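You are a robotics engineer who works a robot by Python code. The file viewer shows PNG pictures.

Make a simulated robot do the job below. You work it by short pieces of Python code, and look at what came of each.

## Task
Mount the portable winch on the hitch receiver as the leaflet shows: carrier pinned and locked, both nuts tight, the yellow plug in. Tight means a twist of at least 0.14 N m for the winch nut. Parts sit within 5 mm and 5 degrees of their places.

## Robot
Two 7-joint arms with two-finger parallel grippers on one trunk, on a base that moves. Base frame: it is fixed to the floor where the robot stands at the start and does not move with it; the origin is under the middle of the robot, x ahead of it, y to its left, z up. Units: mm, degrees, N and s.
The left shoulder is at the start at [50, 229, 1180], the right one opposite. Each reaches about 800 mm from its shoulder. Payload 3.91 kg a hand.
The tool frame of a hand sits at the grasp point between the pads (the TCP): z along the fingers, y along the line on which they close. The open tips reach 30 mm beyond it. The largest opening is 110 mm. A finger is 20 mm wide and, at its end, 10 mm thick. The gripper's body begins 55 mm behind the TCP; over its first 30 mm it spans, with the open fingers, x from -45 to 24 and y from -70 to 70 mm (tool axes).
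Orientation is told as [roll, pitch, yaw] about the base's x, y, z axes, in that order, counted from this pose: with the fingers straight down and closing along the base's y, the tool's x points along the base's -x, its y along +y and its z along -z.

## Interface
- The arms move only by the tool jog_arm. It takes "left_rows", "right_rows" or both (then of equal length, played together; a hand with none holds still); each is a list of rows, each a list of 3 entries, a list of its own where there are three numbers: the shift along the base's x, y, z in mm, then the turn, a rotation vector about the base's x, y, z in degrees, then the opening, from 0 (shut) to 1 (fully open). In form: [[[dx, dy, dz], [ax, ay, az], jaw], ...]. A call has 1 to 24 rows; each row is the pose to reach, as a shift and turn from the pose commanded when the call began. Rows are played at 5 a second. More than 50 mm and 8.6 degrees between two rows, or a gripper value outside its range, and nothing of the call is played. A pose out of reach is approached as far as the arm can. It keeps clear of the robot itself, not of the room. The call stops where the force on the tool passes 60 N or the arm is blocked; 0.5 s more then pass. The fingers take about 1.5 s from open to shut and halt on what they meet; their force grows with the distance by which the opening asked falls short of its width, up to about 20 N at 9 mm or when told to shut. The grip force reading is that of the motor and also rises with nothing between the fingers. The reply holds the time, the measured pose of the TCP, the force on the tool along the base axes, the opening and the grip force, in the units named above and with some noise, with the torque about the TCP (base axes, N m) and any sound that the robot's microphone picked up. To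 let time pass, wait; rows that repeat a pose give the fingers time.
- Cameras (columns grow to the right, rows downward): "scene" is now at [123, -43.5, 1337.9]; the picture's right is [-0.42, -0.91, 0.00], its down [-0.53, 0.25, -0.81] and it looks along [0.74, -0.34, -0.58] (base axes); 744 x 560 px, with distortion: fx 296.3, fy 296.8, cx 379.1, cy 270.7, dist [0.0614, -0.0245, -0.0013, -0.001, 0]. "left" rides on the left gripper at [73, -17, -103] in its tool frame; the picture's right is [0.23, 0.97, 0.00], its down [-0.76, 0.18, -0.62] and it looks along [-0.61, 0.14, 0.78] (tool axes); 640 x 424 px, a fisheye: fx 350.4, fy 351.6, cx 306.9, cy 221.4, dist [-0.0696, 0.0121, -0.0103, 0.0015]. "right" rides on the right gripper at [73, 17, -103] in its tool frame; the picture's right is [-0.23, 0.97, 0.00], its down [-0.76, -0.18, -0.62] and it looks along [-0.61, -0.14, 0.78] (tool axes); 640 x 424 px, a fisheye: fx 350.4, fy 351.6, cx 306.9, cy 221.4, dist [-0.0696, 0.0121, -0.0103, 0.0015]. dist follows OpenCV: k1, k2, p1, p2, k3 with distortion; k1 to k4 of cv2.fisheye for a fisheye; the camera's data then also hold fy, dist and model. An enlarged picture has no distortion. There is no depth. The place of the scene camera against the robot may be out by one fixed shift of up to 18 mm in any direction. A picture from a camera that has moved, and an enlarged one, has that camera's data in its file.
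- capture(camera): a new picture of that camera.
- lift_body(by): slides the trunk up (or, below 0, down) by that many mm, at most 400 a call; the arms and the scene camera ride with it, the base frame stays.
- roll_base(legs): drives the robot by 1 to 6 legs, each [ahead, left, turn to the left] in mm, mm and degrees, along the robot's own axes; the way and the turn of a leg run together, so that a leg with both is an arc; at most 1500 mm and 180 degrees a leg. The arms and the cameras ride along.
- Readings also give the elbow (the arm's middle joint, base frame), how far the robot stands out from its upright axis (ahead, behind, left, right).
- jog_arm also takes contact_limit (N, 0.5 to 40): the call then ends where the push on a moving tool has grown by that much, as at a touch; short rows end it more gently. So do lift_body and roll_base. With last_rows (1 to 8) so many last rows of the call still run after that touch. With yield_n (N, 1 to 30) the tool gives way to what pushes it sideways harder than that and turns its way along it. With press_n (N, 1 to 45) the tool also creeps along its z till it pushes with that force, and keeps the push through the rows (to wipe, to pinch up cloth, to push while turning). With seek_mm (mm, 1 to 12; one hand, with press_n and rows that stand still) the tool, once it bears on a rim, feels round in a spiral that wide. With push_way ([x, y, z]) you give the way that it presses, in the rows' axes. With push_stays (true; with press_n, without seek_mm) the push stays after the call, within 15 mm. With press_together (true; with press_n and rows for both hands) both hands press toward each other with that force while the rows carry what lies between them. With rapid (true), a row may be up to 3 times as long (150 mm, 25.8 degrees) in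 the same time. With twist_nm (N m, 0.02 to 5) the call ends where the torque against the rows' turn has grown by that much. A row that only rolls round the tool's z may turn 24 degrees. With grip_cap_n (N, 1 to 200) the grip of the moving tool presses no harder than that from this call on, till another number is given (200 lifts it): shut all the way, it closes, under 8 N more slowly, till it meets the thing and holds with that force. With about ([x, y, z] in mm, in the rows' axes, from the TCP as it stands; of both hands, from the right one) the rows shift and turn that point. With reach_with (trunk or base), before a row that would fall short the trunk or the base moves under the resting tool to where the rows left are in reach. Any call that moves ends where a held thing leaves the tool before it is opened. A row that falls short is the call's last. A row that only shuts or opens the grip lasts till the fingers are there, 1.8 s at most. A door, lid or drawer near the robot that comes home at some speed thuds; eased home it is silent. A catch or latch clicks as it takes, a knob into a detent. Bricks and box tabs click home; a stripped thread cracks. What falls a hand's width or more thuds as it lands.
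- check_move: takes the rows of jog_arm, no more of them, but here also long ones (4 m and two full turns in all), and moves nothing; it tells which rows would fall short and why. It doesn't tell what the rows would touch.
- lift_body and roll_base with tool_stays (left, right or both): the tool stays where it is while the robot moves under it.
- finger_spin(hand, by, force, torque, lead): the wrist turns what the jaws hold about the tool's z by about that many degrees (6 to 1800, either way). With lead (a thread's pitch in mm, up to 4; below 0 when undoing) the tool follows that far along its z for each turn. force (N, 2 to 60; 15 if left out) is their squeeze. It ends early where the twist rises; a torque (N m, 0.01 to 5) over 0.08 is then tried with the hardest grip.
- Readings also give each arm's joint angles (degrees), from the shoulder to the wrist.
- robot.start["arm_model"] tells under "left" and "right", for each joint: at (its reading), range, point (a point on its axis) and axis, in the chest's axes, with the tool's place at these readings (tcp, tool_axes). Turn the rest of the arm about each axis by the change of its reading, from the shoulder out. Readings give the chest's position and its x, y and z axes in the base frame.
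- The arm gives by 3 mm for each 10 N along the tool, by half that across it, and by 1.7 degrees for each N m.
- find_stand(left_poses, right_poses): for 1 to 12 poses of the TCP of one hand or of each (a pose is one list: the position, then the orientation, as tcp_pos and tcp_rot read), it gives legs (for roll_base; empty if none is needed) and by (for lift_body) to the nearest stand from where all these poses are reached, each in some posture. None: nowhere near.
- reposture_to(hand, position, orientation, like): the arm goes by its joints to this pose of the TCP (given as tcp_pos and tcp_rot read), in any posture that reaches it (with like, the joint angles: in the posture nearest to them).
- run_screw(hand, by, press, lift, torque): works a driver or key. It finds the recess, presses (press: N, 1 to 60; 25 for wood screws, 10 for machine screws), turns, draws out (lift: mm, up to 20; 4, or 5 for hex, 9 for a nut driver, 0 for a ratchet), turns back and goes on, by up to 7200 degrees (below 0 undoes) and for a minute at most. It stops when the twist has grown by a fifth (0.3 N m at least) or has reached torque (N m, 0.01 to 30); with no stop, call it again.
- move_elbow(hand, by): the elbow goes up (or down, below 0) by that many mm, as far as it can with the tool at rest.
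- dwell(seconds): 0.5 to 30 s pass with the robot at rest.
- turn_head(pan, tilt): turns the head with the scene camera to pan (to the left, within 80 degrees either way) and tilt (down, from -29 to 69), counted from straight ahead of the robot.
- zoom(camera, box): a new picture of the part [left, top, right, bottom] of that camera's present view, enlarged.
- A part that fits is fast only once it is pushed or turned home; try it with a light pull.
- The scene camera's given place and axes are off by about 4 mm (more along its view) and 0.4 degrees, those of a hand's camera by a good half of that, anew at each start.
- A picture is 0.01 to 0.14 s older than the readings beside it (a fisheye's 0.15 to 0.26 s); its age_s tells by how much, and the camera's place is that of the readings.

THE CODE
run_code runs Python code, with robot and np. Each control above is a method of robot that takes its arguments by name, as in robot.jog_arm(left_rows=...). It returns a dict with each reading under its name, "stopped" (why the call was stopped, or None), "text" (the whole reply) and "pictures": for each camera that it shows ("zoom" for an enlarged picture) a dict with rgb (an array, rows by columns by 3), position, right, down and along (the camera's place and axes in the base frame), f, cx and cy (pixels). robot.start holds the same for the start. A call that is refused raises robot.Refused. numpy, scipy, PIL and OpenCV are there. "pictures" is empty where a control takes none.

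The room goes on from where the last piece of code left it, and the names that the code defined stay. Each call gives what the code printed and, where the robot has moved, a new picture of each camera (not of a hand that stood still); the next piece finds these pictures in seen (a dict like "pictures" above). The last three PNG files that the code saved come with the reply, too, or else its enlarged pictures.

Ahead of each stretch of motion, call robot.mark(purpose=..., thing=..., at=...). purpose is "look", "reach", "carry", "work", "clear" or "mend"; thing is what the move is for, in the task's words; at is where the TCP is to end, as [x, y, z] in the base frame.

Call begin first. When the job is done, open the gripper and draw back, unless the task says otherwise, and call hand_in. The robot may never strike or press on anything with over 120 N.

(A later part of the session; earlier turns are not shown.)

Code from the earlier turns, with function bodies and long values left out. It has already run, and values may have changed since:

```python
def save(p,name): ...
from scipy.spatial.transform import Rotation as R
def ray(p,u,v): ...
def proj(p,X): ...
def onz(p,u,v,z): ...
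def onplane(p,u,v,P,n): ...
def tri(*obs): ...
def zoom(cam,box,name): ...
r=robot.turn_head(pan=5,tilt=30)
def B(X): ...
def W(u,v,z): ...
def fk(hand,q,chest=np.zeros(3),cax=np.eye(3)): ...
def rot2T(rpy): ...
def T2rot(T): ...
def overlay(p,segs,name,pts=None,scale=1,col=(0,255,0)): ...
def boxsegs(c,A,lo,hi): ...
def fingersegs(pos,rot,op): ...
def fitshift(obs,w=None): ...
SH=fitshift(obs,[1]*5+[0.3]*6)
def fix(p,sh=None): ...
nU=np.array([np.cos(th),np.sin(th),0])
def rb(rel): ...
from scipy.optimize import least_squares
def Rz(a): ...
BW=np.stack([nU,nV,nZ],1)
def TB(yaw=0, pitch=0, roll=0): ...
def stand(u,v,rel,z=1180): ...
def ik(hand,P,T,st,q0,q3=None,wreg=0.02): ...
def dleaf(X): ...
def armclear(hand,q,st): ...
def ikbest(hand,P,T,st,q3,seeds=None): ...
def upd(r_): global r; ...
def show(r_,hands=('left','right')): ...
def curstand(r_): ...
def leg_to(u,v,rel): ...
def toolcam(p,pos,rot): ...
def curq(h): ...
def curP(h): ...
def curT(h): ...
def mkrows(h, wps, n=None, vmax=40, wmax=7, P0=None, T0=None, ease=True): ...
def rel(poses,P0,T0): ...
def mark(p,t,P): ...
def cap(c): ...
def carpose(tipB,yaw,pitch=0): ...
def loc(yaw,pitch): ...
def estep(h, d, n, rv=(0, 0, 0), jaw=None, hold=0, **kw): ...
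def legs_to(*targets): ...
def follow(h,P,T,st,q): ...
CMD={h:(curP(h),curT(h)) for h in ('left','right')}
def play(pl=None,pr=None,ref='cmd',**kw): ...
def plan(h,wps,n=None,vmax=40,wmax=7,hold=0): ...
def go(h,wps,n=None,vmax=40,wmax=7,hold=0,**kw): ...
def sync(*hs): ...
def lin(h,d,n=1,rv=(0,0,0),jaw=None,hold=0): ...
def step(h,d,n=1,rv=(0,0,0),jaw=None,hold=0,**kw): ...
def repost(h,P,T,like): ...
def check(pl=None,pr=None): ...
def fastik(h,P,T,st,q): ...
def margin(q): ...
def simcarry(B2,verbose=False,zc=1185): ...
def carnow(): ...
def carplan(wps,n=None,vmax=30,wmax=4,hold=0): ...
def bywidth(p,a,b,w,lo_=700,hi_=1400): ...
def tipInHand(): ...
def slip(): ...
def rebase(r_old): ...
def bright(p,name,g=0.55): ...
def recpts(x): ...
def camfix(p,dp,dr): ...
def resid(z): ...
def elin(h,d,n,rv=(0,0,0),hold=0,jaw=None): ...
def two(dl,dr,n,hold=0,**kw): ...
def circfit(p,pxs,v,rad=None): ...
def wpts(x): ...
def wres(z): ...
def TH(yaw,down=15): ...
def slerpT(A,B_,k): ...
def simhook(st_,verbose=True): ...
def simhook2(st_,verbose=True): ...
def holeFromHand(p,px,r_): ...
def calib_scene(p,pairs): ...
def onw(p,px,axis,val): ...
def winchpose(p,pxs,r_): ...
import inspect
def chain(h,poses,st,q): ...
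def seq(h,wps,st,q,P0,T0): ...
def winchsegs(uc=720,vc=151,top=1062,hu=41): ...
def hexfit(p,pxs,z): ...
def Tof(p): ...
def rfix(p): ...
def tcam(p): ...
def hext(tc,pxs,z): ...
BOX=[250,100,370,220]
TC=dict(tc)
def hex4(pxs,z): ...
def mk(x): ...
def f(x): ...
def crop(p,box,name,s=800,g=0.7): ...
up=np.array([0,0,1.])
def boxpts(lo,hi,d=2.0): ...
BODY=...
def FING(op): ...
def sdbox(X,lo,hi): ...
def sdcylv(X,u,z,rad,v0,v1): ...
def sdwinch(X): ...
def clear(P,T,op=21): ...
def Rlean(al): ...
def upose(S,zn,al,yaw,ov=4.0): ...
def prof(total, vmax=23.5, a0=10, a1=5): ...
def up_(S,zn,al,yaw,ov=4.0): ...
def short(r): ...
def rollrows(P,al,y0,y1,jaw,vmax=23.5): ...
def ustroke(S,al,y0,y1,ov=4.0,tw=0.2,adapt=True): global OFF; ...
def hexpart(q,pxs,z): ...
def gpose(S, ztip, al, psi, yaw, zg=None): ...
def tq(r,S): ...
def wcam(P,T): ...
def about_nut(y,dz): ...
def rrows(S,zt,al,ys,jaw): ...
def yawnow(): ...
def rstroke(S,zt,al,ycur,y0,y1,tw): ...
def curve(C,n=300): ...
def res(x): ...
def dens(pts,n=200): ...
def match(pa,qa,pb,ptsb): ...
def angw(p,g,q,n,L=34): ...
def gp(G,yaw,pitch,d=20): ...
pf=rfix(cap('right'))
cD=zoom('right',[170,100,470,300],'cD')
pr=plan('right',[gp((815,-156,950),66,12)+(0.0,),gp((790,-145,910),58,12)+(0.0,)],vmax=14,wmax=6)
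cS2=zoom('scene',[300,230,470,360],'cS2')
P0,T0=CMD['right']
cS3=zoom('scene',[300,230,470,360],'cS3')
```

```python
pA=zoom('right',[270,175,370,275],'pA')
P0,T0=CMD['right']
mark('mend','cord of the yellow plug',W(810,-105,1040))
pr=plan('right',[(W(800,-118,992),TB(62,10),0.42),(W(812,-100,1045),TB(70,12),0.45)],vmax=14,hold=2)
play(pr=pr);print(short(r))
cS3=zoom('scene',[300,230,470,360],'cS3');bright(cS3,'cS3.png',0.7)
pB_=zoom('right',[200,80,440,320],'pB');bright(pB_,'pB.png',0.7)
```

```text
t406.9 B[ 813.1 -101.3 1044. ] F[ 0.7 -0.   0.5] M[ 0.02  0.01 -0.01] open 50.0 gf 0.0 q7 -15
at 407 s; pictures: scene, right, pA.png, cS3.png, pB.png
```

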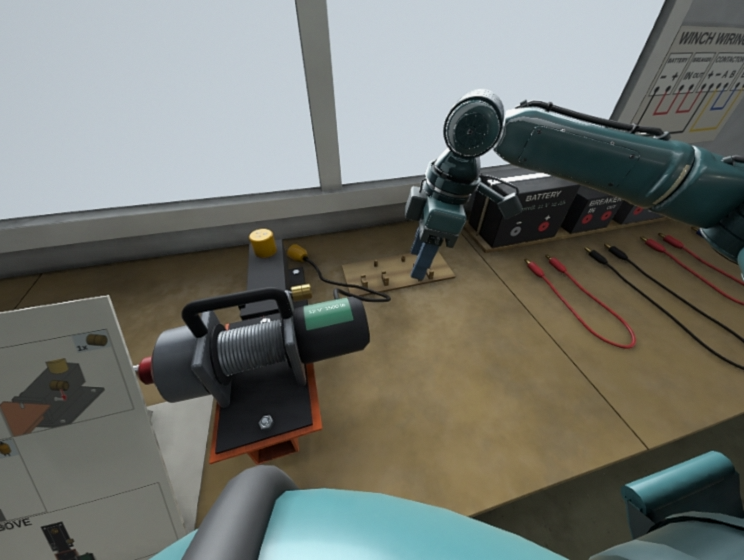

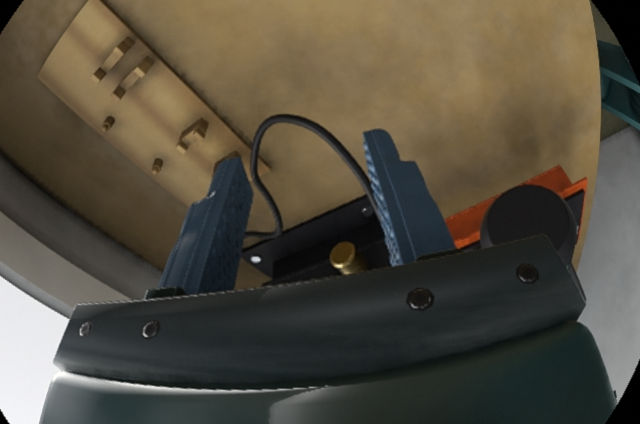

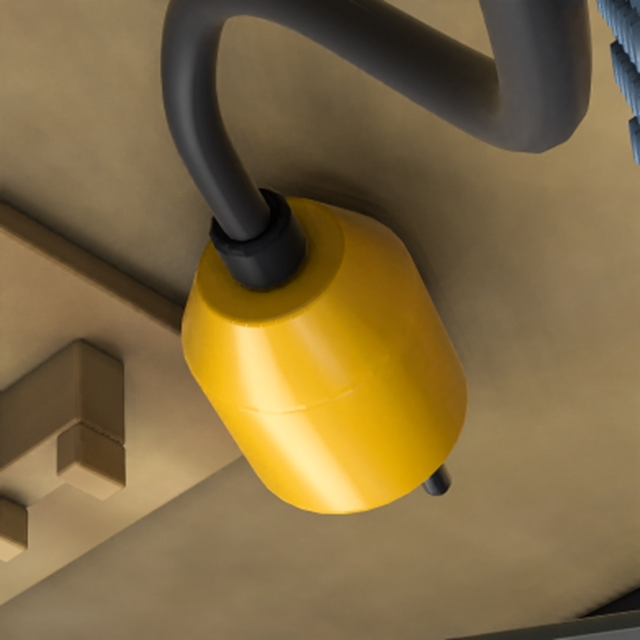

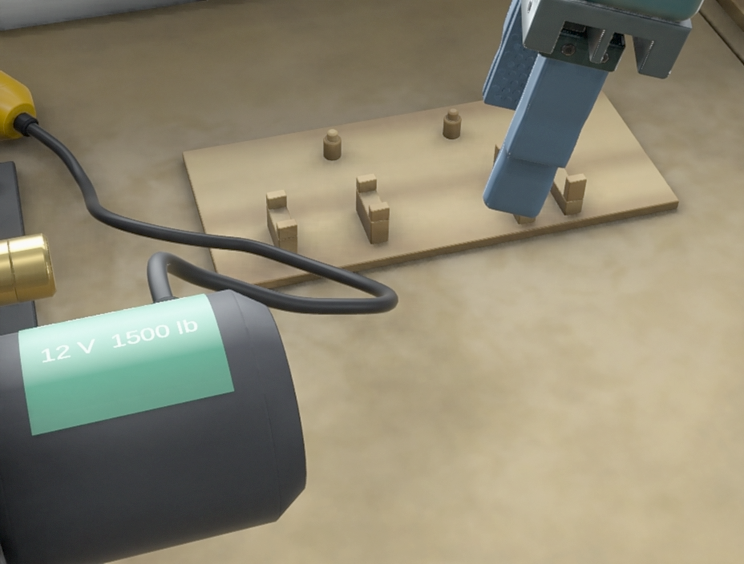

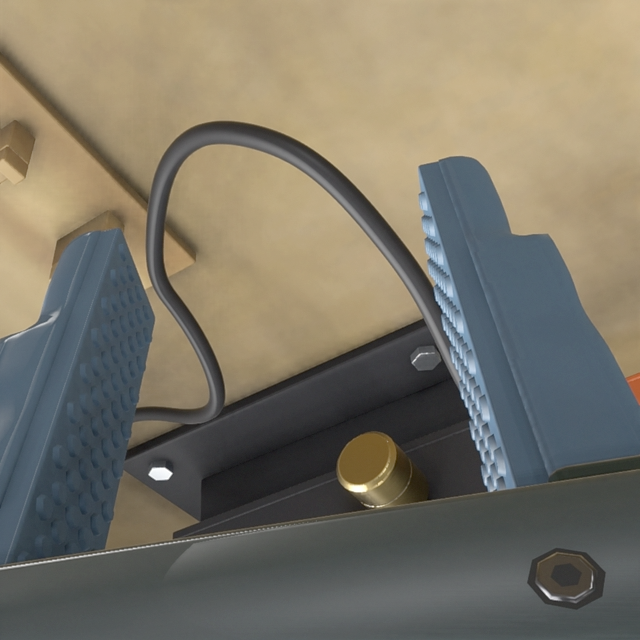

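```python
pS=zoom('scene',[270,228,330,274],'pS');bright(pS,'pS.png',0.6)
pS2=zoom('scene',[225,185,375,300],'pS2');bright(pS2,'pS2.png',0.6)
sc=camfix(pS,SH+np.array([-6,4,4])+BW@np.array([-1.66,0.62,-1.43]),np.array([-0.36,-0.44,0]))
print(B(np.array(sc['position'])))
```

```text
[ 464.72   61.88 1335.96]
at 407 s; pictures: pS.png, pS2.png
```

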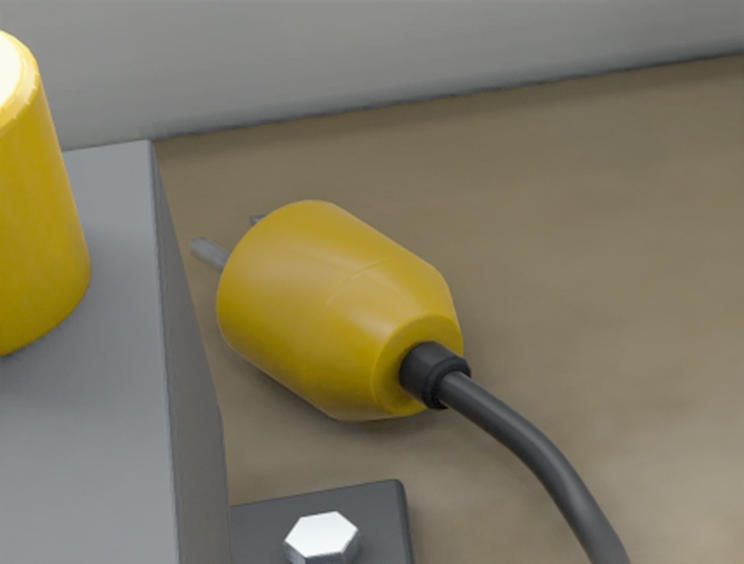

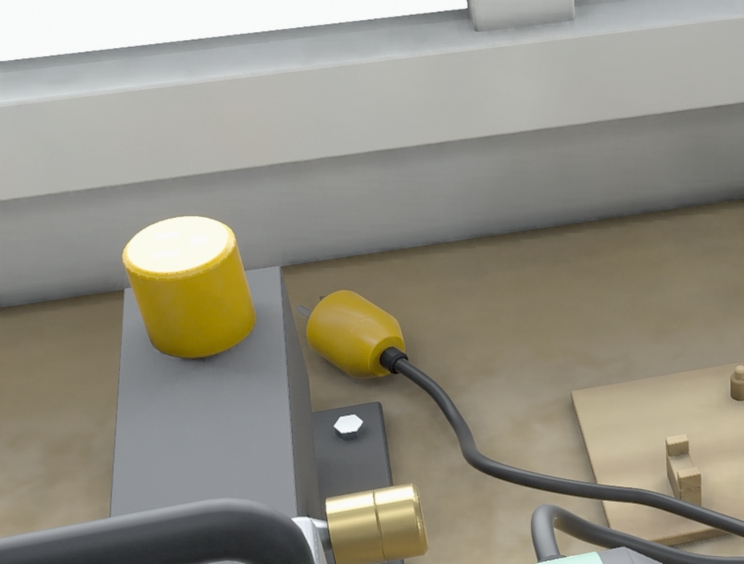

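```python
zc=880.4
for nm,q in [('tail face c',(412,366)),('boot end',(447,384)),('face top-left',(222,275)),('face right',(315,201)),('taper L',(335,418)),('taper R',(443,275))]:
    print(nm,B(onz(sc,*q,zc)).round(1))
for nm,q,z in [('wall',(160,138),861.4),('wall',(743,55),861.4),('recv corner',(151,141),968),('foot corner',(402,481),868)]:
    print(nm,B(onz(sc,*q,z)).round(1))
sc2=camfix(pS2,SH+np.array([-6,4,4])+BW@np.array([-1.66,0.62,-1.43]),np.array([-0.36,-0.44,0]))
print('socket top',B(onz(sc2,180,243,1005)),'socket foot front',B(onz(sc2,200,356,968)))
for u_ in (1110,1120,1130,1140): print(u_,[B(onplane(sc2,*q,W(u_,0,0),nU)).round() for q in [(400,158),(400,62),(400,15)]])
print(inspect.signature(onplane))
```

```text
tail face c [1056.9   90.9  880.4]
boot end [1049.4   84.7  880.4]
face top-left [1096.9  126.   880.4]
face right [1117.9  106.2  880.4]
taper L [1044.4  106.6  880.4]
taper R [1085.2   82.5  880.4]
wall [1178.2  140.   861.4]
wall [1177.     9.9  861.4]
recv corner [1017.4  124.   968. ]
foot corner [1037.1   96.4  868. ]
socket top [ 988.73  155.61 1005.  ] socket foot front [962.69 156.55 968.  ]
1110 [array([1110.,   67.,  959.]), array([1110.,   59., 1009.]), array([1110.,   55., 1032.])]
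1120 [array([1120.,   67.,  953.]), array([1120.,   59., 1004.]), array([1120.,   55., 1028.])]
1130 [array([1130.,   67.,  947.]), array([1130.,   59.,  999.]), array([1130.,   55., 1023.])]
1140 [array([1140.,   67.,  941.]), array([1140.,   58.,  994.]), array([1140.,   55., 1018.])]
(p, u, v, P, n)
at 407 s; pictures: none, as the robot has not moved
```

```python
PL=dict(R=19.,L1=36.,L2=54.,Rt=11.5,g=8.,gl=22.,b=-4.,bs=6.35,bl=17.)
def plugframe(head,phi,pitch=0):
    a=np.array([np.cos(np.radians(head))*np.cos(np.radians(pitch)),np.sin(np.radians(head))*np.cos(np.radians(pitch)),np.sin(np.radians(pitch))])
    l=np.cross([0,0,1.],a);l/=np.linalg.norm(l);n=np.cross(a,l)
    gdir=np.cos(np.radians(phi))*n+np.sin(np.radians(phi))*l
    return BW@a,BW@gdir
def plugsegs(F,a,gd,PL=PL):
    s=np.cross(a,gd);segs=[]
    def ring(c,R_):
        t=np.linspace(0,2*np.pi,25);P=c+R_*(np.outer(np.cos(t),gd)+np.outer(np.sin(t),s));return list(zip(P[:-1],P[1:]))
    segs+=ring(F,PL['R'])+ring(F-a*PL['L1'],PL['R'])+ring(F-a*PL['L2'],PL['Rt'])
    segs+=[(F+gd*PL['g'],F+gd*PL['g']+a*PL['gl'])]
    for k in (1,-1):
        c=F+gd*PL['b']+s*k*PL['bs']
        segs+=[(c+gd*3,c+gd*3+a*PL['bl']),(c-gd*3,c-gd*3+a*PL['bl']),(c+gd*3+a*PL['bl'],c-gd*3+a*PL['bl'])]
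    return segs
import cv2
def ymask(p):
    x=p['rgb'].astype(float);R_,G_,B_=x[...,0],x[...,1],x[...,2]
    m=((R_-B_)/(R_+1)>0.62)&(G_/(R_+1)>0.55)
    return cv2.morphologyEx(m.astype(np.uint8),cv2.MORPH_OPEN,np.ones((3,3)))
def hull_of(p,seed):
    m=ymask(p);n,lab=cv2.connectedComponents(m);pts=np.argwhere(lab==lab[seed[1],seed[0]])[:,::-1].astype(np.int32)
    return cv2.convexHull(pts)[:,0,:].astype(float)
TH_=np.linspace(0,2*np.pi,36,endpoint=False);DIRS=np.c_[np.cos(TH_),np.sin(TH_)]
def support(P): return (P@DIRS.T).max(0)
def plugpts(F,a,PL):
    e1=np.cross(a,[0.1,0.2,1.]);e1/=np.linalg.norm(e1);e2=np.cross(a,e1);t=np.linspace(0,2*np.pi,72)
    c=np.outer(np.cos(t),e1)+np.outer(np.sin(t),e2)
    return np.vstack([F+c*(PL['R']-0.8),F-a*0.8+c*PL['R'],F-a*PL['L1']+c*PL['R'],F-a*PL['L2']+c*PL['Rt']])
HS=hull_of(pS,(320,300));HA=hull_of(pA,(380,400));pAf=rfix(pA)
def f(x):
    pl=dict(PL,R=x[0],L1=x[1],L2=x[2],Rt=x[3]);e=[]
    for p,H,y in ((sc,HS,x[4:7]),(pAf,HA,x[7:10])):
        a,_=plugframe(y[2],0);e+=list(support(proj(p,plugpts(W(y[0],y[1],861.4+x[0]),a,pl)))-support(H))
    return e
s=least_squares(f,[19,36,54,11.5,1105,116,28,870,15,75],loss='soft_l1',f_scale=2);print(s.x.round(1),np.abs(s.fun).max())
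PL.update(R=s.x[0],L1=s.x[1],L2=s.x[2],Rt=s.x[3]);Fp=W(s.x[4],s.x[5],861.4+s.x[0]);hd=s.x[6]
a,gd=plugframe(hd,110);overlay(sc,plugsegs(Fp,a,gd),'o1.png')
a,gd=plugframe(s.x[9],100);overlay(pAf,plugsegs(W(s.x[7],s.x[8],861.4+s.x[0]),a,gd),'o2.png')
```

```text
[  18.    31.    39.3   13.2 1093.3  113.2   33.8  902.3    1.    64.8] 7.091652749223044
at 407 s; pictures: o1.png, o2.png
```

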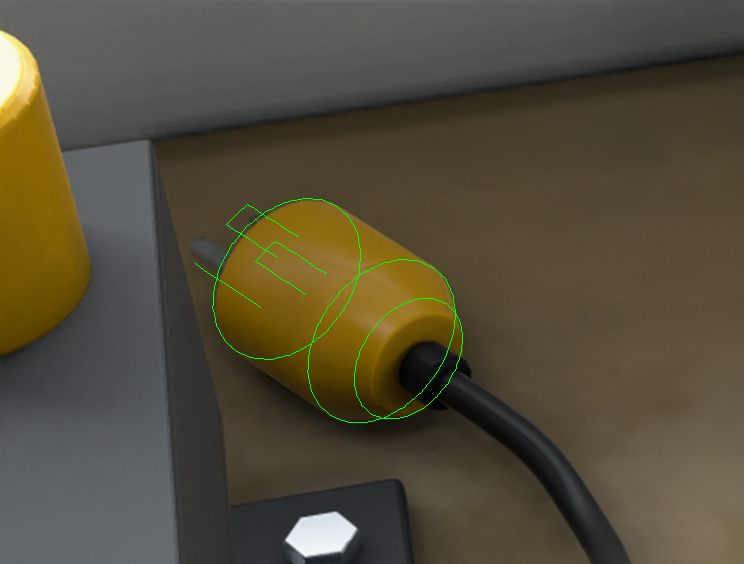

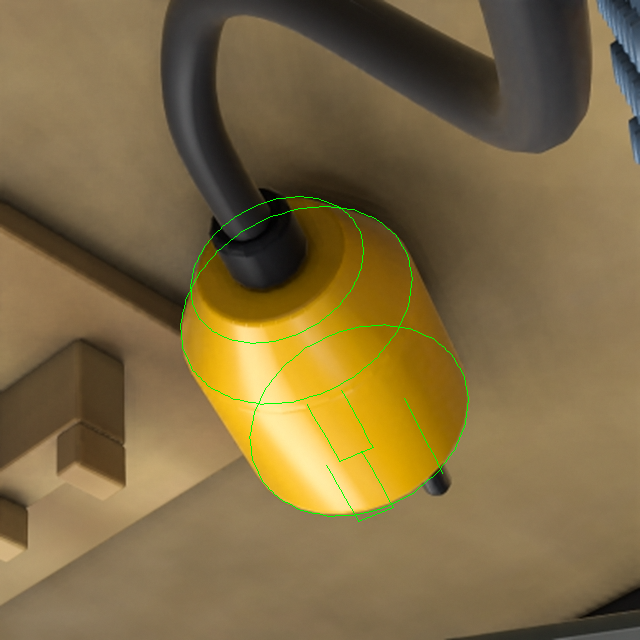

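```python
PL.update(R=18.,L1=30.,L2=43.,Rt=11.)
def sdenv(X):
    d=sdwinch(X);d.pop('base')
    d['recv']=float(sdbox(X,(816,122,865),(1017.5,186,968.5)).min());d['foot']=float(sdbox(X,(842,92,860),(1036,214,870)).min())
    d['socket']=float(sdbox(X,(962,132,960),(1006,176,1006)).min());d['bench']=float(X[:,2].min()-861.4);d['win']=float(1128-X[:,0].max())
    d['tray']=float(sdbox(X,(903,-236,860),(1015,10,866)).min());d['cradle']=float(sdbox(X,(915,-45,860),(960,-25,892)).min())
    return d
WRIST=np.vstack([boxpts((-45,-45,-235),(45,45,-105),6)])
def clr(P,T,op):
    Pb=B(P);Tb=BW.T@T;out=[]
    for pts in (np.vstack([BODY,WRIST]),FING(op)):
        a=sdenv(Pb+pts@Tb.T);k=min(a,key=a.get);out.append((round(a[k],1),k))
    return out
def graspT(psi,tau,dl):
    a=BW@np.array([np.cos(np.radians(psi)),np.sin(np.radians(psi)),0])
    return R.from_rotvec(a*np.radians(dl)).as_matrix()@TB(psi,tau),a     # dl>0: hand rolled to the right
Cp=Fp-plugframe(hd,0)[0]*18;print(B(Cp))
for psi in (34,45,55):
    for tau in (20,30,40):
        print(psi,tau,[(dl,clr(Cp-graspT(psi,tau,dl)[0][:,2]*20,graspT(psi,tau,dl)[0],52)) for dl in (0,8,14)])
```

```text
[1078.32  103.16  879.37]
34 20 [(0, [(-7.8, 'recv'), (5.1, 'bench')]), (8, [(-0.6, 'recv'), (0.3, 'bench')]), (14, [(6.7, 'recv'), (-3.2, 'bench')])]
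34 30 [(0, [(-7.8, 'recv'), (4.3, 'bench')]), (8, [(-1.0, 'recv'), (-0.6, 'bench')]), (14, [(6.3, 'recv'), (-4.0, 'bench')])]
34 40 [(0, [(-7.8, 'recv'), (3.9, 'bench')]), (8, [(-1.0, 'recv'), (-1.0, 'bench')]), (14, [(6.4, 'recv'), (-4.4, 'bench')])]
45 20 [(0, [(-2.9, 'recv'), (5.1, 'bench')]), (8, [(1.8, 'win'), (0.3, 'bench')]), (14, [(-3.6, 'win'), (-3.2, 'bench')])]
45 30 [(0, [(-2.9, 'recv'), (4.3, 'bench')]), (8, [(6.1, 'recv'), (-0.6, 'bench')]), (14, [(6.8, 'win'), (-4.0, 'bench')])]
45 40 [(0, [(-2.9, 'recv'), (3.9, 'bench')]), (8, [(6.6, 'recv'), (-1.0, 'bench')]), (14, [(15.0, 'recv'), (-4.4, 'bench')])]
55 20 [(0, [(0.1, 'recv'), (5.1, 'bench')]), (8, [(-6.6, 'win'), (0.3, 'bench')]), (14, [(-12.2, 'win'), (-3.2, 'bench')])]
55 30 [(0, [(0.1, 'recv'), (4.3, 'bench')]), (8, [(1.4, 'win'), (-0.6, 'bench')]), (14, [(-4.1, 'win'), (-4.0, 'bench')])]
55 40 [(0, [(8.6, 'recv'), (3.9, 'bench')]), (8, [(9.4, 'win'), (-1.0, 'bench')]), (14, [(4.3, 'win'), (-4.4, 'bench')])]
at 407 s; pictures: none, as the robot has not moved
```

```python
Tg,ag=graspT(45,35,4);Cg=Cp+BW@np.array([2.5,-2.5,0.5]);Pg=Cg-Tg[:,2]*20
print(clr(Pg,Tg,54))
def insT(bear,tau=35): return TB(bear,-(90-tau))   # hand on the side 'bear' of the plug, camera on top
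Ti=insT(172);print((BW.T@Ti).round(2))
Ci=W(983,153,1005+18);Pi=Ci-Ti[:,2]*20
print(clr(Pi,Ti,36))
Pp=Pg-Tg[:,2]*30+up*60
wps=[(W(960,-10,1060),TB(50,25)),(Pp,Tg),(Pg,Tg),(Pg+up*70,Tg),(W(1000,40,1060),slerpT(Tg,Ti,0.4)),(Pi+up*70,Ti),(Pi,Ti)]
for S in [(378,215,0,1175),(378,215,0,1100),(320,170,25,1175),(290,133,40,1175),(290,180,40,1175),(300,220,40,1175),(290,133,40,1230)]:
    st=stand(*S)
    q=curq('right');P0,T0=curP('right'),curT('right')
    q,e=ik('right',P0,T0,st,q);out=[]
    for P,T in wps:
        q,m,E=seq('right',[(P,T)],st,q,P0,T0);P0,T0=P,T;out.append((round(m),round(E)))
        if len(out) in (3,7): out.append(q.round())
    print(S,round(e),out,B(fk('right',q,*st)[2][3]).round())
```

```text
[(4.5, 'recv'), (2.0, 'bench')]
[[ 0.57 -0.14  0.81]
 [-0.08 -0.99 -0.11]
 [ 0.82  0.   -0.57]]
[(29.8, 'handle'), (3.1, 'socket')]
(378, 215, 0, 1175) 0 [(26, 0), (32, 0), (18, 0), array([ 74.,  16., -78.,  38.,  95., -53., -31.]), (20, 0), (27, 0), (37, 0), array([ 110.,   20., -107.,   98.,   51.,  -76.,  -85.]), (35, 0)] [ 722.  -95. 1236.]
(378, 215, 0, 1100) 0 [(16, 0), (32, 0), (25, 0), array([ 80.,  20., -77.,  45.,  94., -59., -24.]), (26, 0), (27, 0), (31, 0), array([ 115.,   20., -100.,   94.,   58.,  -80.,  -94.]), (36, 0)] [ 712. -102. 1191.]
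(320, 170, 25, 1175) 0 [(27, 0), (39, 0), (31, 0), array([ 73.,  50., -84.,  56., 100., -46., -19.]), (32, 0), (38, 0), (28, 0), array([ 108.,   46., -107.,  105.,   46.,  -86.,  -85.]), (29, 0)] [ 756. -110. 1213.]
(290, 133, 40, 1175) 0 [(25, 0), (35, 0), (25, 0), array([ 75.,  67., -93.,  62., 107., -40., -18.]), (26, 0), (35, 0), (23, 0), array([ 107.,   64., -104.,  109.,   43.,  -91.,  -88.]), (24, 0)] [ 767. -116. 1195.]
(290, 180, 40, 1175) 0 [(23, 0), (36, 0), (24, 0), array([ 77.,  72., -97.,  62., 115., -39., -26.]), (26, 0), (35, 0), (25, 0), array([ 105.,   73., -100.,  114.,   41.,  -90.,  -92.]), (26, 0)] [ 747. -114. 1185.]
(300, 220, 40, 1175) 0 [(21, 0), (36, 0), (24, 0), array([  80.,   77., -103.,   64.,  121.,  -39.,  -32.]), (25, 0), (35, 0), (25, 0), array([103.,  81., -97., 119.,  40., -89., -96.]), (25, 0)] [ 733. -111. 1178.]
(290, 133, 40, 1230) 0 [(28, 0), (26, 0), (18, 0), array([ 71.,  63., -97.,  56., 117., -33., -26.]), (19, 0), (26, 0), (29, 0), array([ 106.,   63., -113.,  109.,   39.,  -86.,  -80.]), (29, 0)] [ 772. -103. 1244.]
at 407 s; pictures: none, as the robot has not moved
```

```python
mark('reach','yellow plug',Pg)
upd(robot.roll_base(legs=legs_to((372,205,0))));sync();show(r)
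if not r['stopped']:
    Tq=TB(45,24);Pq=W(1052,74,990)
    pr=plan('right',[(W(960,25,1055),TB(56,18),0.48),(Pq,Tq,0.5)],vmax=36,hold=1)
    print(len(pr),check(pr=pr),[min(x[0] for x in clr(P,T,55)) for P,T,_ in pr])
    play(pr=pr);show(r,('right',))
    pC=zoom('right',[220,70,400,250],'pC');bright(pC,'pC.png',0.6)
```

```text
stopped: None t 409.1
left B [ 593.64  675.04 1116.9 ] rot [  0.3  -0.2 -59.7] F [-0.07 -0.53  1.  ] M [-0.01 -0.    0.01] open 46.2 gf 0.1 q [ 95. 112. -65. 124. -74. 115. 135.] elb [ 327.  729. 1176.] [286, 225, 184]
right B [ 831.65    6.97 1044.6 ] rot [ -0.1 -11.8  70.4] F [0.  0.  0.1] M [ 0.01  0.02 -0.05] open 50.0 gf 0.0 q [ 91.  52. -81. 106.  96. -88. -16.] elb [ 629. -257. 1182.] [399, 315, 293]
base [ 371.7   203.59 1175.1 ] -0.3000000000000007 head [-14.9, 42.0]
11 every row is in reach [49.0, 77.4, 96.7, 92.1, 79.6, 65.3, 51.0, 37.0, 20.5, 20.8, 20.8]
stopped: None t 411.6
right B [1052.07   73.58  990.3 ] rot [  0.  -24.   45.1] F [-0.2   0.36 -0.1 ] M [0.01 0.04 0.04] open 55.1 gf 0.0 q [ 85.  19. -80.  48.  88. -70. -18.] elb [ 723. -107. 1149.] [349, 327, 359]
base [ 371.75  203.81 1173.7 ] -0.3000000000000007 head [-14.9, 42.0]
at 412 s; pictures: scene, right, left, pC.png
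```

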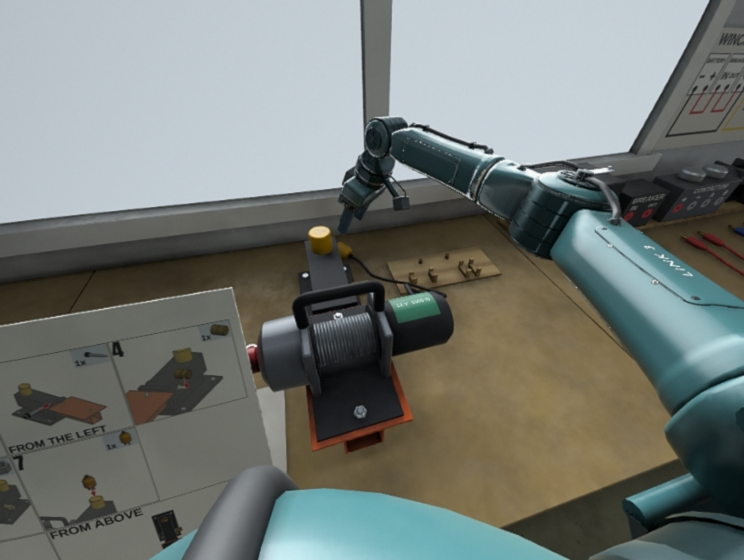

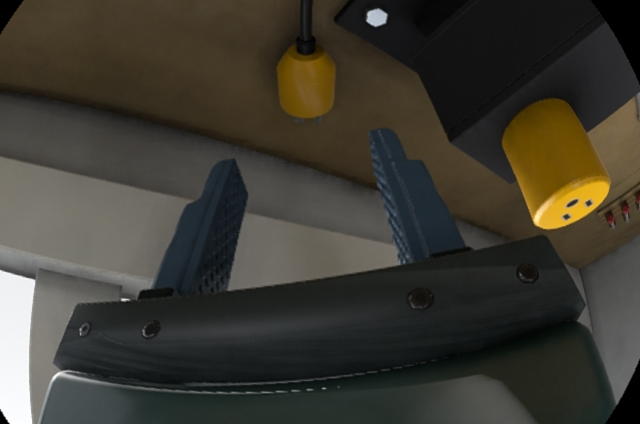

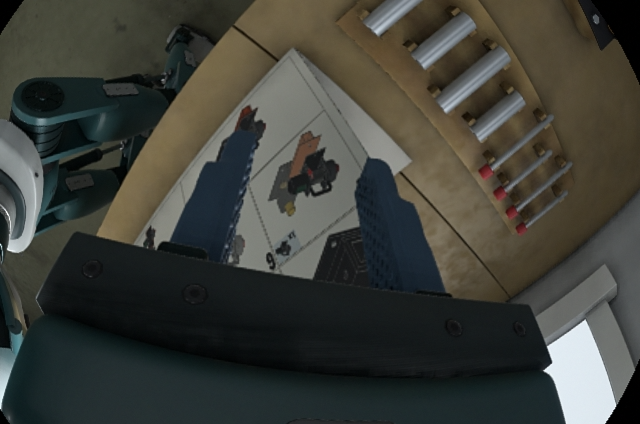

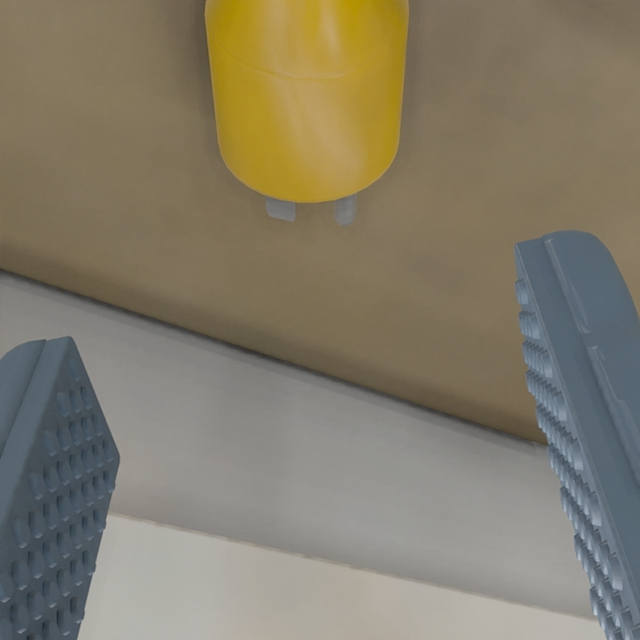

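```python
pD=zoom('right',[250,25,365,140],'pD');bright(pD,'pD.png',0.6)
kA=zoom('right',[500,130,630,260],'kA');bright(kA,'kA.png',0.9)
kB=zoom('right',[300,0,640,260],'kB');bright(kB,'kB.png',0.5)
PQ=(curP('right').copy(),CMD['right'][1].copy())
```

```text
at 412 s; pictures: pD.png, kA.png, kB.png
```

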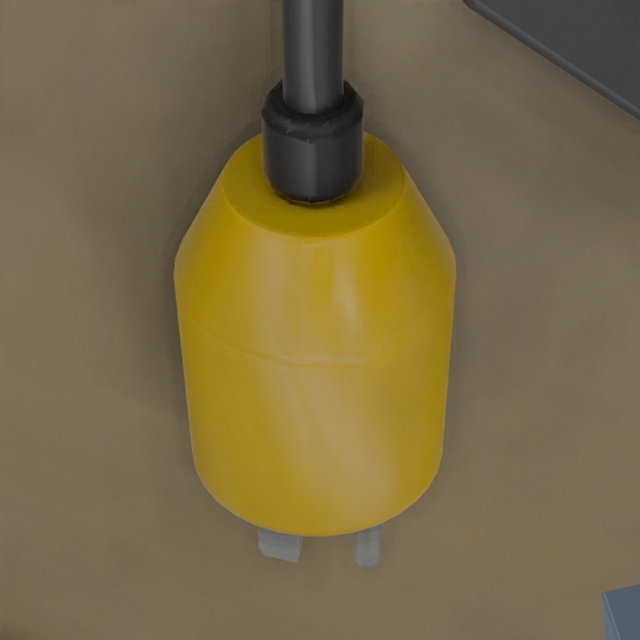

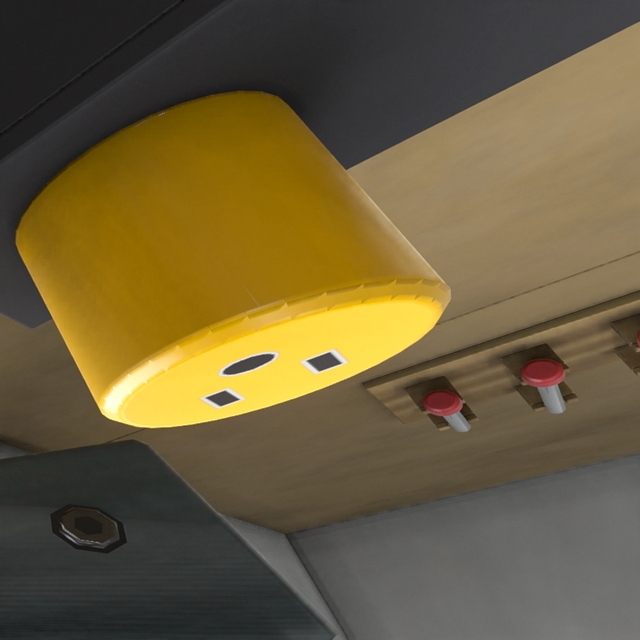

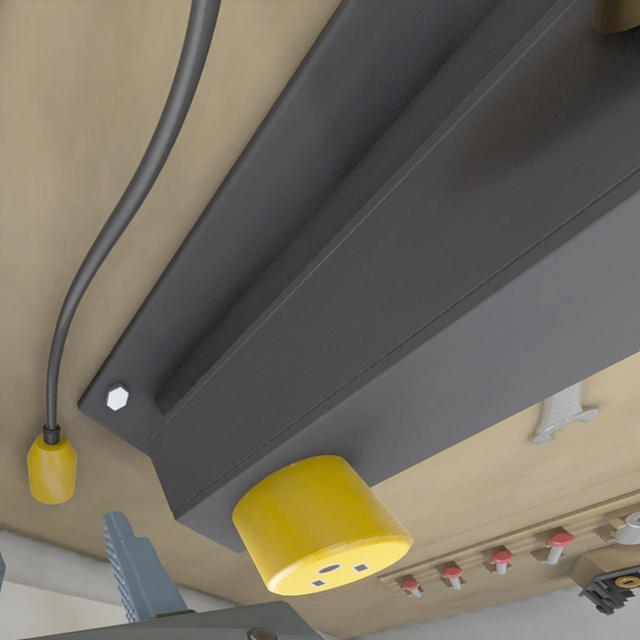

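```python
qD=rfix(pD);qA=rfix(kA);qB=rfix(kB)
HD=hull_of(pD,(315,420))
ringT=[(224,195),(255,224),(315,238),(375,226),(405,190),(385,143),(240,148)]
seam=[(215,342),(260,358),(320,363),(380,356),(425,340)]
def ringres(p,c,a,R_,pts):
    e1=np.cross(a,[0.1,0.2,1.]);e1/=np.linalg.norm(e1);e2=np.cross(a,e1);t=np.linspace(0,2*np.pi,720)
    q=proj(p,c+R_*(np.outer(np.cos(t),e1)+np.outer(np.sin(t),e2)))
    return [np.linalg.norm(q-np.array(x),axis=1).min() for x in pts]
def f(x):
    pl=dict(PL,R=x[0],L1=x[1],L2=x[2],Rt=x[3]);a,_=plugframe(x[6],0);F=W(x[4],x[5],861.4+x[0])
    e=list(support(proj(qD,plugpts(F,a,pl)))-support(HD))
    return e+ringres(qD,F-a*x[2],a,x[3],ringT)+ringres(qD,F-a*x[1],a,x[0],seam)
s=least_squares(f,[18,30,43,11,1090,113,34],loss='soft_l1',f_scale=1.5,diff_step=1e-4);print(s.x.round(2),np.abs(s.fun).max())
PL.update(R=s.x[0],L1=s.x[1],L2=s.x[2],Rt=s.x[3]);Fp=W(s.x[4],s.x[5],861.4+s.x[0]);hd=s.x[6]
# socket
HK=hull_of(kA,(220,230))
def cylpts(c,R_,z0,z1):
    t=np.linspace(0,2*np.pi,90);C=np.c_[np.cos(t),np.sin(t),0*t]
    return np.vstack([W(c[0],c[1],z0)+C*R_,W(c[0],c[1],z1-1.5)+C*R_,W(c[0],c[1],z1)+C*(R_-1.5)])
s2=least_squares(lambda x:support(proj(qA,cylpts(x[:2],x[2],968,x[3])))-support(HK),[983,153,22,1005],loss='soft_l1',f_scale=2);print('socket',s2.x.round(1),np.abs(s2.fun).max())
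zs=s2.x[3]
H=[B(onz(qA,*q,zs)) for q in [(249,364),(224,398),(324,362)]];print(np.round(H,1))
print('slot corners',np.round([B(onz(qA,*q,zs))[:2] for q in [(208,397),(227,390),(240,399),(221,406),(308,361),(328,353),(341,362),(319,371)]],1))
print('recv corner',B(onz(qB,173,515,968)),B(onz(qB,146,443,904)),'foot',B(onz(qB,79,406,867)))
```

```text
[  18.16   29.07   41.33   11.2  1088.84  109.48   33.61] 10.014223823144562
socket [ 977.9  156.3   21.2 1009.4] 4.458050846937283
[[ 978.1  150.8 1009.4]
 [ 984.7  163.4 1009.4]
 [ 971.6  163.5 1009.4]]
slot corners [[986.  159.6]
 [983.3 159.6]
 [983.4 167.2]
 [986.2 167.4]
 [972.9 160. ]
 [970.4 159.7]
 [970.1 166.6]
 [972.9 167.3]]
recv corner [1011.48  119.33  968.  ] [1014.21  127.21  904.  ] foot [1031.42   94.74  867.  ]
at 412 s; pictures: none, as the robot has not moved
```

```python
crop(pD,(240,500,400,590),'c1.png',g=0.6)
Cp=Fp-plugframe(hd,0)[0]*18
Tg,ag=graspT(44,35,4);Cg=Cp+BW@np.array([2.8,-2.8,0.6]);Pg=Cg-Tg[:,2]*20
sh=BW@np.array([4.7,3,0]);print(B(Pg),clr(Pg+sh,Tg,54))
off=CMD['right'][0]-curP('right');print(off@BW)
pr=plan('right',[(Pg+up*42+BW@np.array([1,-1,0]),Tg,0.5)],vmax=16,wmax=4)
print([min(x[0] for x in clr(P+sh,T,55)) for P,T,_ in pr])
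play(pr=pr);print(short(r))
play(pr=plan('right',[(Pg,Tg,0.5)],vmax=6),contact_limit=4);print(short(r))
pE=zoom('right',[220,70,400,250],'pE');bright(pE,'pE.png',0.6)
```

```text
[1069.19   87.93  896.51] [(4.9, 'recv'), (2.3, 'bench')]
[-0.07  0.42 -0.3 ]
[18.5, 17.9, 18.6, 15.3, 11.5, 9.8]
t413.2 B[1069.1   87.   937. ] F[-0.4 -0.3 -0.1] M[-0.01  0.01  0.02] open 55.1 gf 0.1 q7 -23 
t415.5 B[1068.9   87.9  897. ] F[ 0.  -1.2 -0.1] M[ 0.01 -0.02 -0.01] open 55.1 gf 0.0 q7 -26
at 416 s; pictures: scene, right, c1.png, pE.png
```

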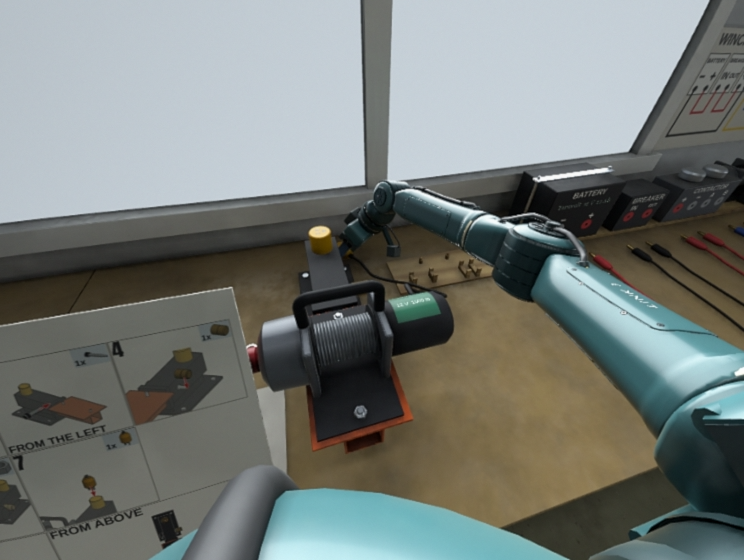

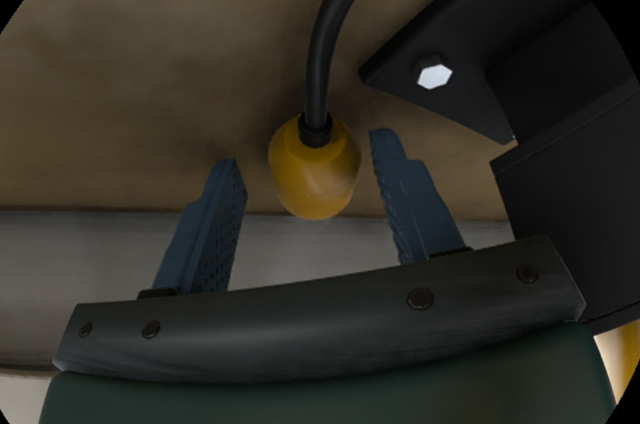

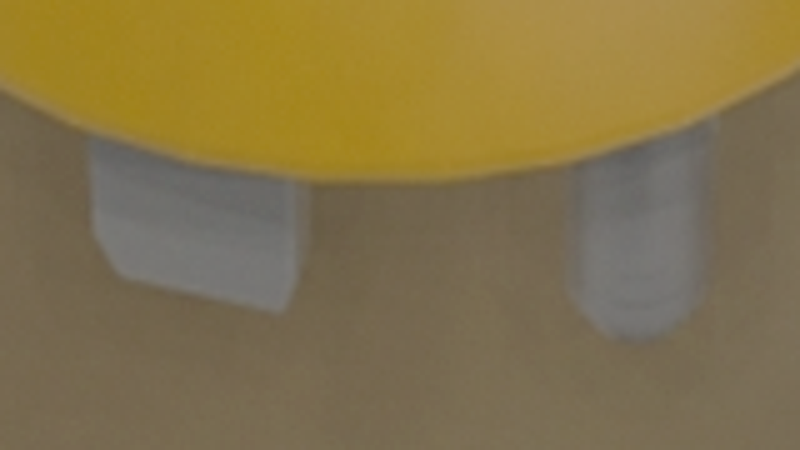

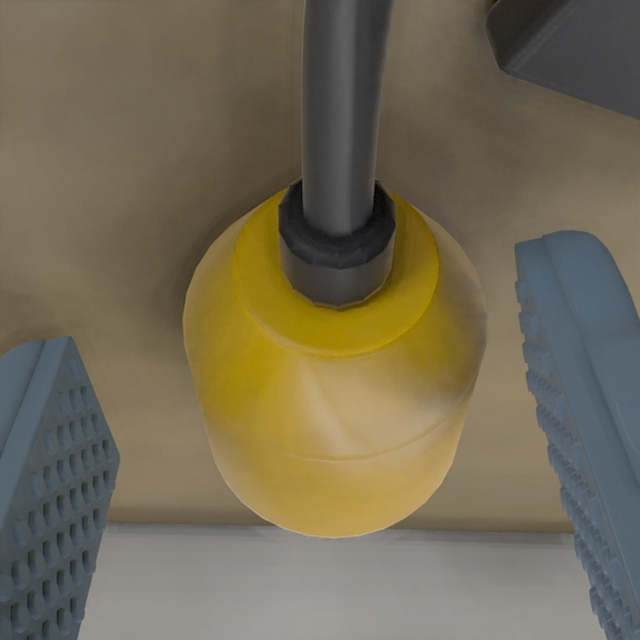

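```python
def tzoom(p):
    # camera of a right-hand zoom in the tool frame, free of reading noise: relative to a reference zoom taken at the same instant
    ref=robot.zoom(camera='right',box=BOX)['pictures']['zoom']
    A=np.array([ref['right'],ref['down'],ref['along']]).T;At=np.array([TC['right'],TC['down'],TC['along']]).T
    M=At@A.T;q=dict(p);q['position']=np.array(TC['position'])
    for k in ('right','down','along'): q[k]=M@np.array(p[k])
    return q
def plugfit_tool(q,H,ringT,seam,x0):
    def pose(x):
        a=np.array([-np.cos(np.radians(x[3]))*np.cos(np.radians(x[4])),np.sin(np.radians(x[4])),np.sin(np.radians(x[3]))*np.cos(np.radians(x[4]))]);return x[:3],a
    def f(x):
        F,a=pose(x);e=[]
        if H is not None:
            idx=H[1];e=list((support(proj(q,plugpts(F,a,PL)))-support(H[0]))[idx])
        return e+ringres(q,F-a*PL['L2'],a,PL['Rt'],ringT)+ringres(q,F-a*PL['L1'],a,PL['R'],seam)
    s=least_squares(f,x0,loss='soft_l1',f_scale=1.5,diff_step=None,x_scale=1.0);return s.x,pose(s.x),np.abs(s.fun).max()
tE=tzoom(pE)
outl=np.array([(183,320),(190,285),(205,250),(240,215),(485,310),(478,270),(450,232),(420,207),(200,420),(215,470),(250,512),(290,532),(330,538),(380,528),(425,500),(455,455),(468,410)],float)
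idx=[i for i,d in enumerate(DIRS) if d[1]>-0.7]
x,(F_,a_),e=plugfit_tool(tE,(outl,idx),[(235,255),(245,305),(280,342),(335,357),(395,338),(430,295),(440,250)],[(270,450),(335,461),(400,447),(450,415)],[-14,4,30,35,-10])
print(x.round(1),e,'crossing at x=0:',(F_-a_*F_[0]/a_[0]).round(1),'dist from face',F_[0]/a_[0])
```

```text
[-12.6   1.1  33.1  34.2 -10.7] 6.447869231397135 crossing at x=0: [ 0.   4.  24.5] dist from face 15.498839173054021
at 416 s; pictures: 517_zoom.png
```

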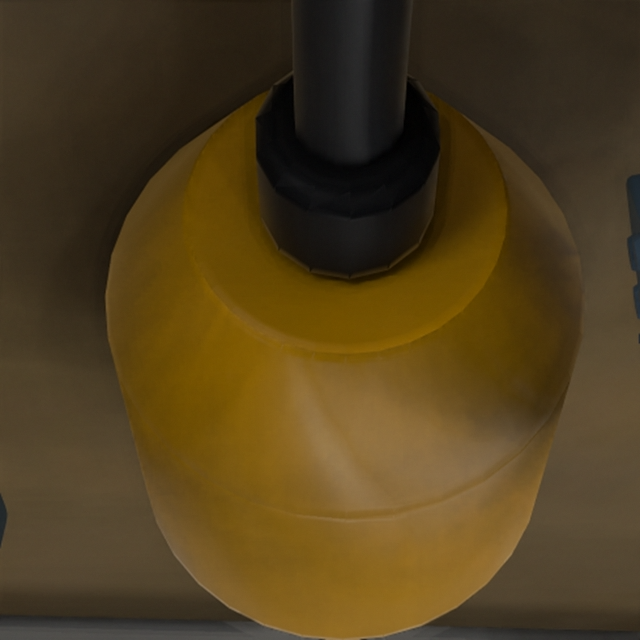

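```python
P0,T0=CMD['right'];P1=P0-ag*4-up*0.6
play(pr=[((P0+P1)/2,T0,0.47),(P1,T0,0.44),(P1,T0,0.38),(P1,T0,0.33),(P1,T0,0.0),(P1,T0,0.0),(P1,T0,0.0),(P1,T0,0.0)]);print(short(r))
pF=zoom('right',[220,70,400,250],'pF');tF=tzoom(pF);bright(pF,'pF.png',0.6)
```

```text
t418.1 B[1064.8   84.3  895.2] F[-0.4  0.8 -0.6] M[-0.01 -0.    0.01] open 34.4 gf 18.3 q7 -25
at 418 s; pictures: scene, right, pF.png
```

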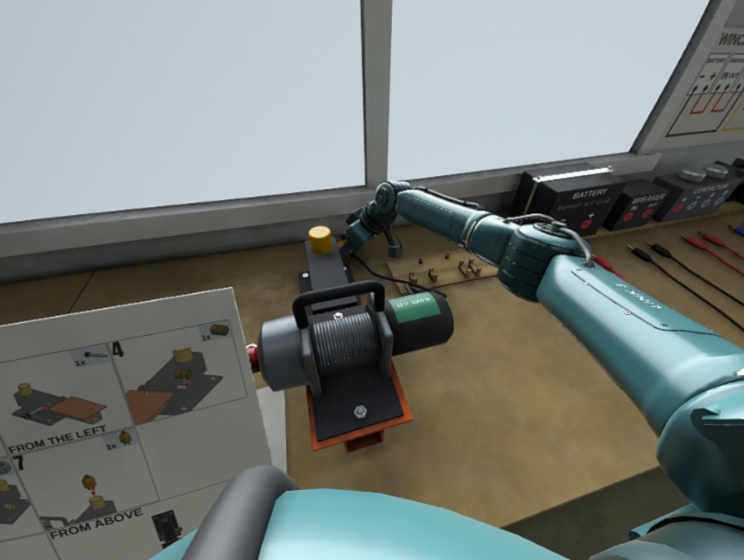

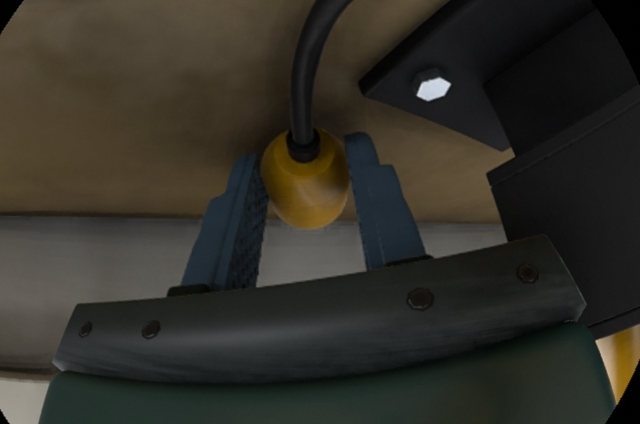

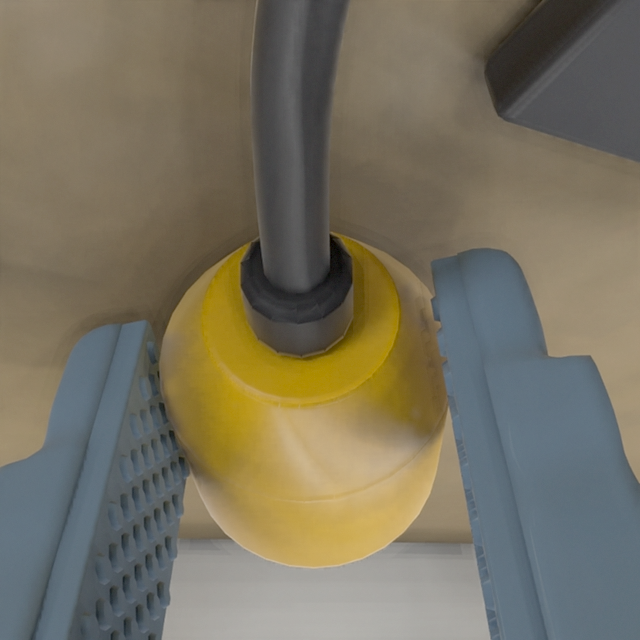

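```python
outl=np.array([(159,375),(163,335),(185,295),(215,265),(440,330),(447,380),(443,440),(430,490),(400,533),(360,560),(320,568),(270,560),(230,535),(200,495),(175,440)],float)
idx=[i for i,d in enumerate(DIRS) if d[1]>-0.35]
RT=[(202,320),(215,365),(250,393),(300,405),(355,388),(390,350),(400,305)];SM=[(255,494),(310,502),(370,483),(420,450)]
x,(F_,a_),e=plugfit_tool(tF,(outl,idx),RT,SM,[-14,0,32,35,0])
print(x.round(1),e,'crossing at x=0:',(F_-a_*F_[0]/a_[0]).round(1),'dist from face',F_[0]/a_[0])
P0,T0=CMD['right'];Ti=insT(187)
Tm=slerpT(T0,Ti,0.55);Pm_=W(1010,35,1050);print('prong dir',(Tm@a_)@BW,'tool z',Tm[:,2]@BW,'cam side',Tm[:,0]@BW)
mark('carry','yellow plug',W(979,155,1008+19)-Ti[:,2]*21)
pr=plan('right',[(P0+up*50+BW@np.array([1,-2,0]),T0,0.0),(W(1045,62,1005),slerpT(T0,Ti,0.15),0.0),(Pm_,Tm,0.0)],vmax=24,wmax=7,hold=1)
print(len(pr),check(pr=pr),[min(x[0] for x in clr(P+sh,T,35)) for P,T,_ in pr])
play(pr=pr);show(r,('right',))
ps=cap('scene');c=proj(camfix(ps,SH,np.zeros(3)),(curP('right')+Tm@F_)[None])[0];print(c)
pG=zoom('scene',[c[0]-25,c[1]-19,c[0]+25,c[1]+19],'pG');bright(pG,'pG.png',0.6)
```

```text
[-19.1  -2.9  35.4  34.2  -8.1] 6.193062555312679 crossing at x=0: [ 0.   0.4 22.4] dist from face 23.283393113987135
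prong dir [ 0.07  0.82 -0.57] tool z [ 0.56  0.06 -0.83] cam side [ 0.42 -0.88  0.22]
19 every row is in reach [5.3, 14.4, 19.6, 20.3, 25.5, 32.7, 36.4, 39.8, 45.2, 51.7, 57.2, 60.5, 63.1, 65.6, 67.9, 70.1, 71.9, 72.6, 72.6]
stopped: None t 422.1
right B [1009.47   34.18 1050.3 ] rot [-32.3  12.8 115.5] F [ 1.09  0.18 -1.1 ] M [ 0.02 -0.01  0.01] open 34.4 gf 18.1 q [ 93.  35. -90.  84.  68. -67. -66.] elb [ 690. -186. 1193.] [396, 301, 301]
base [ 371.75  203.81 1178.6 ] -0.3000000000000007 head [-14.9, 42.0]
[364.02 209.52]
at 422 s; pictures: scene, right, pG.png
```

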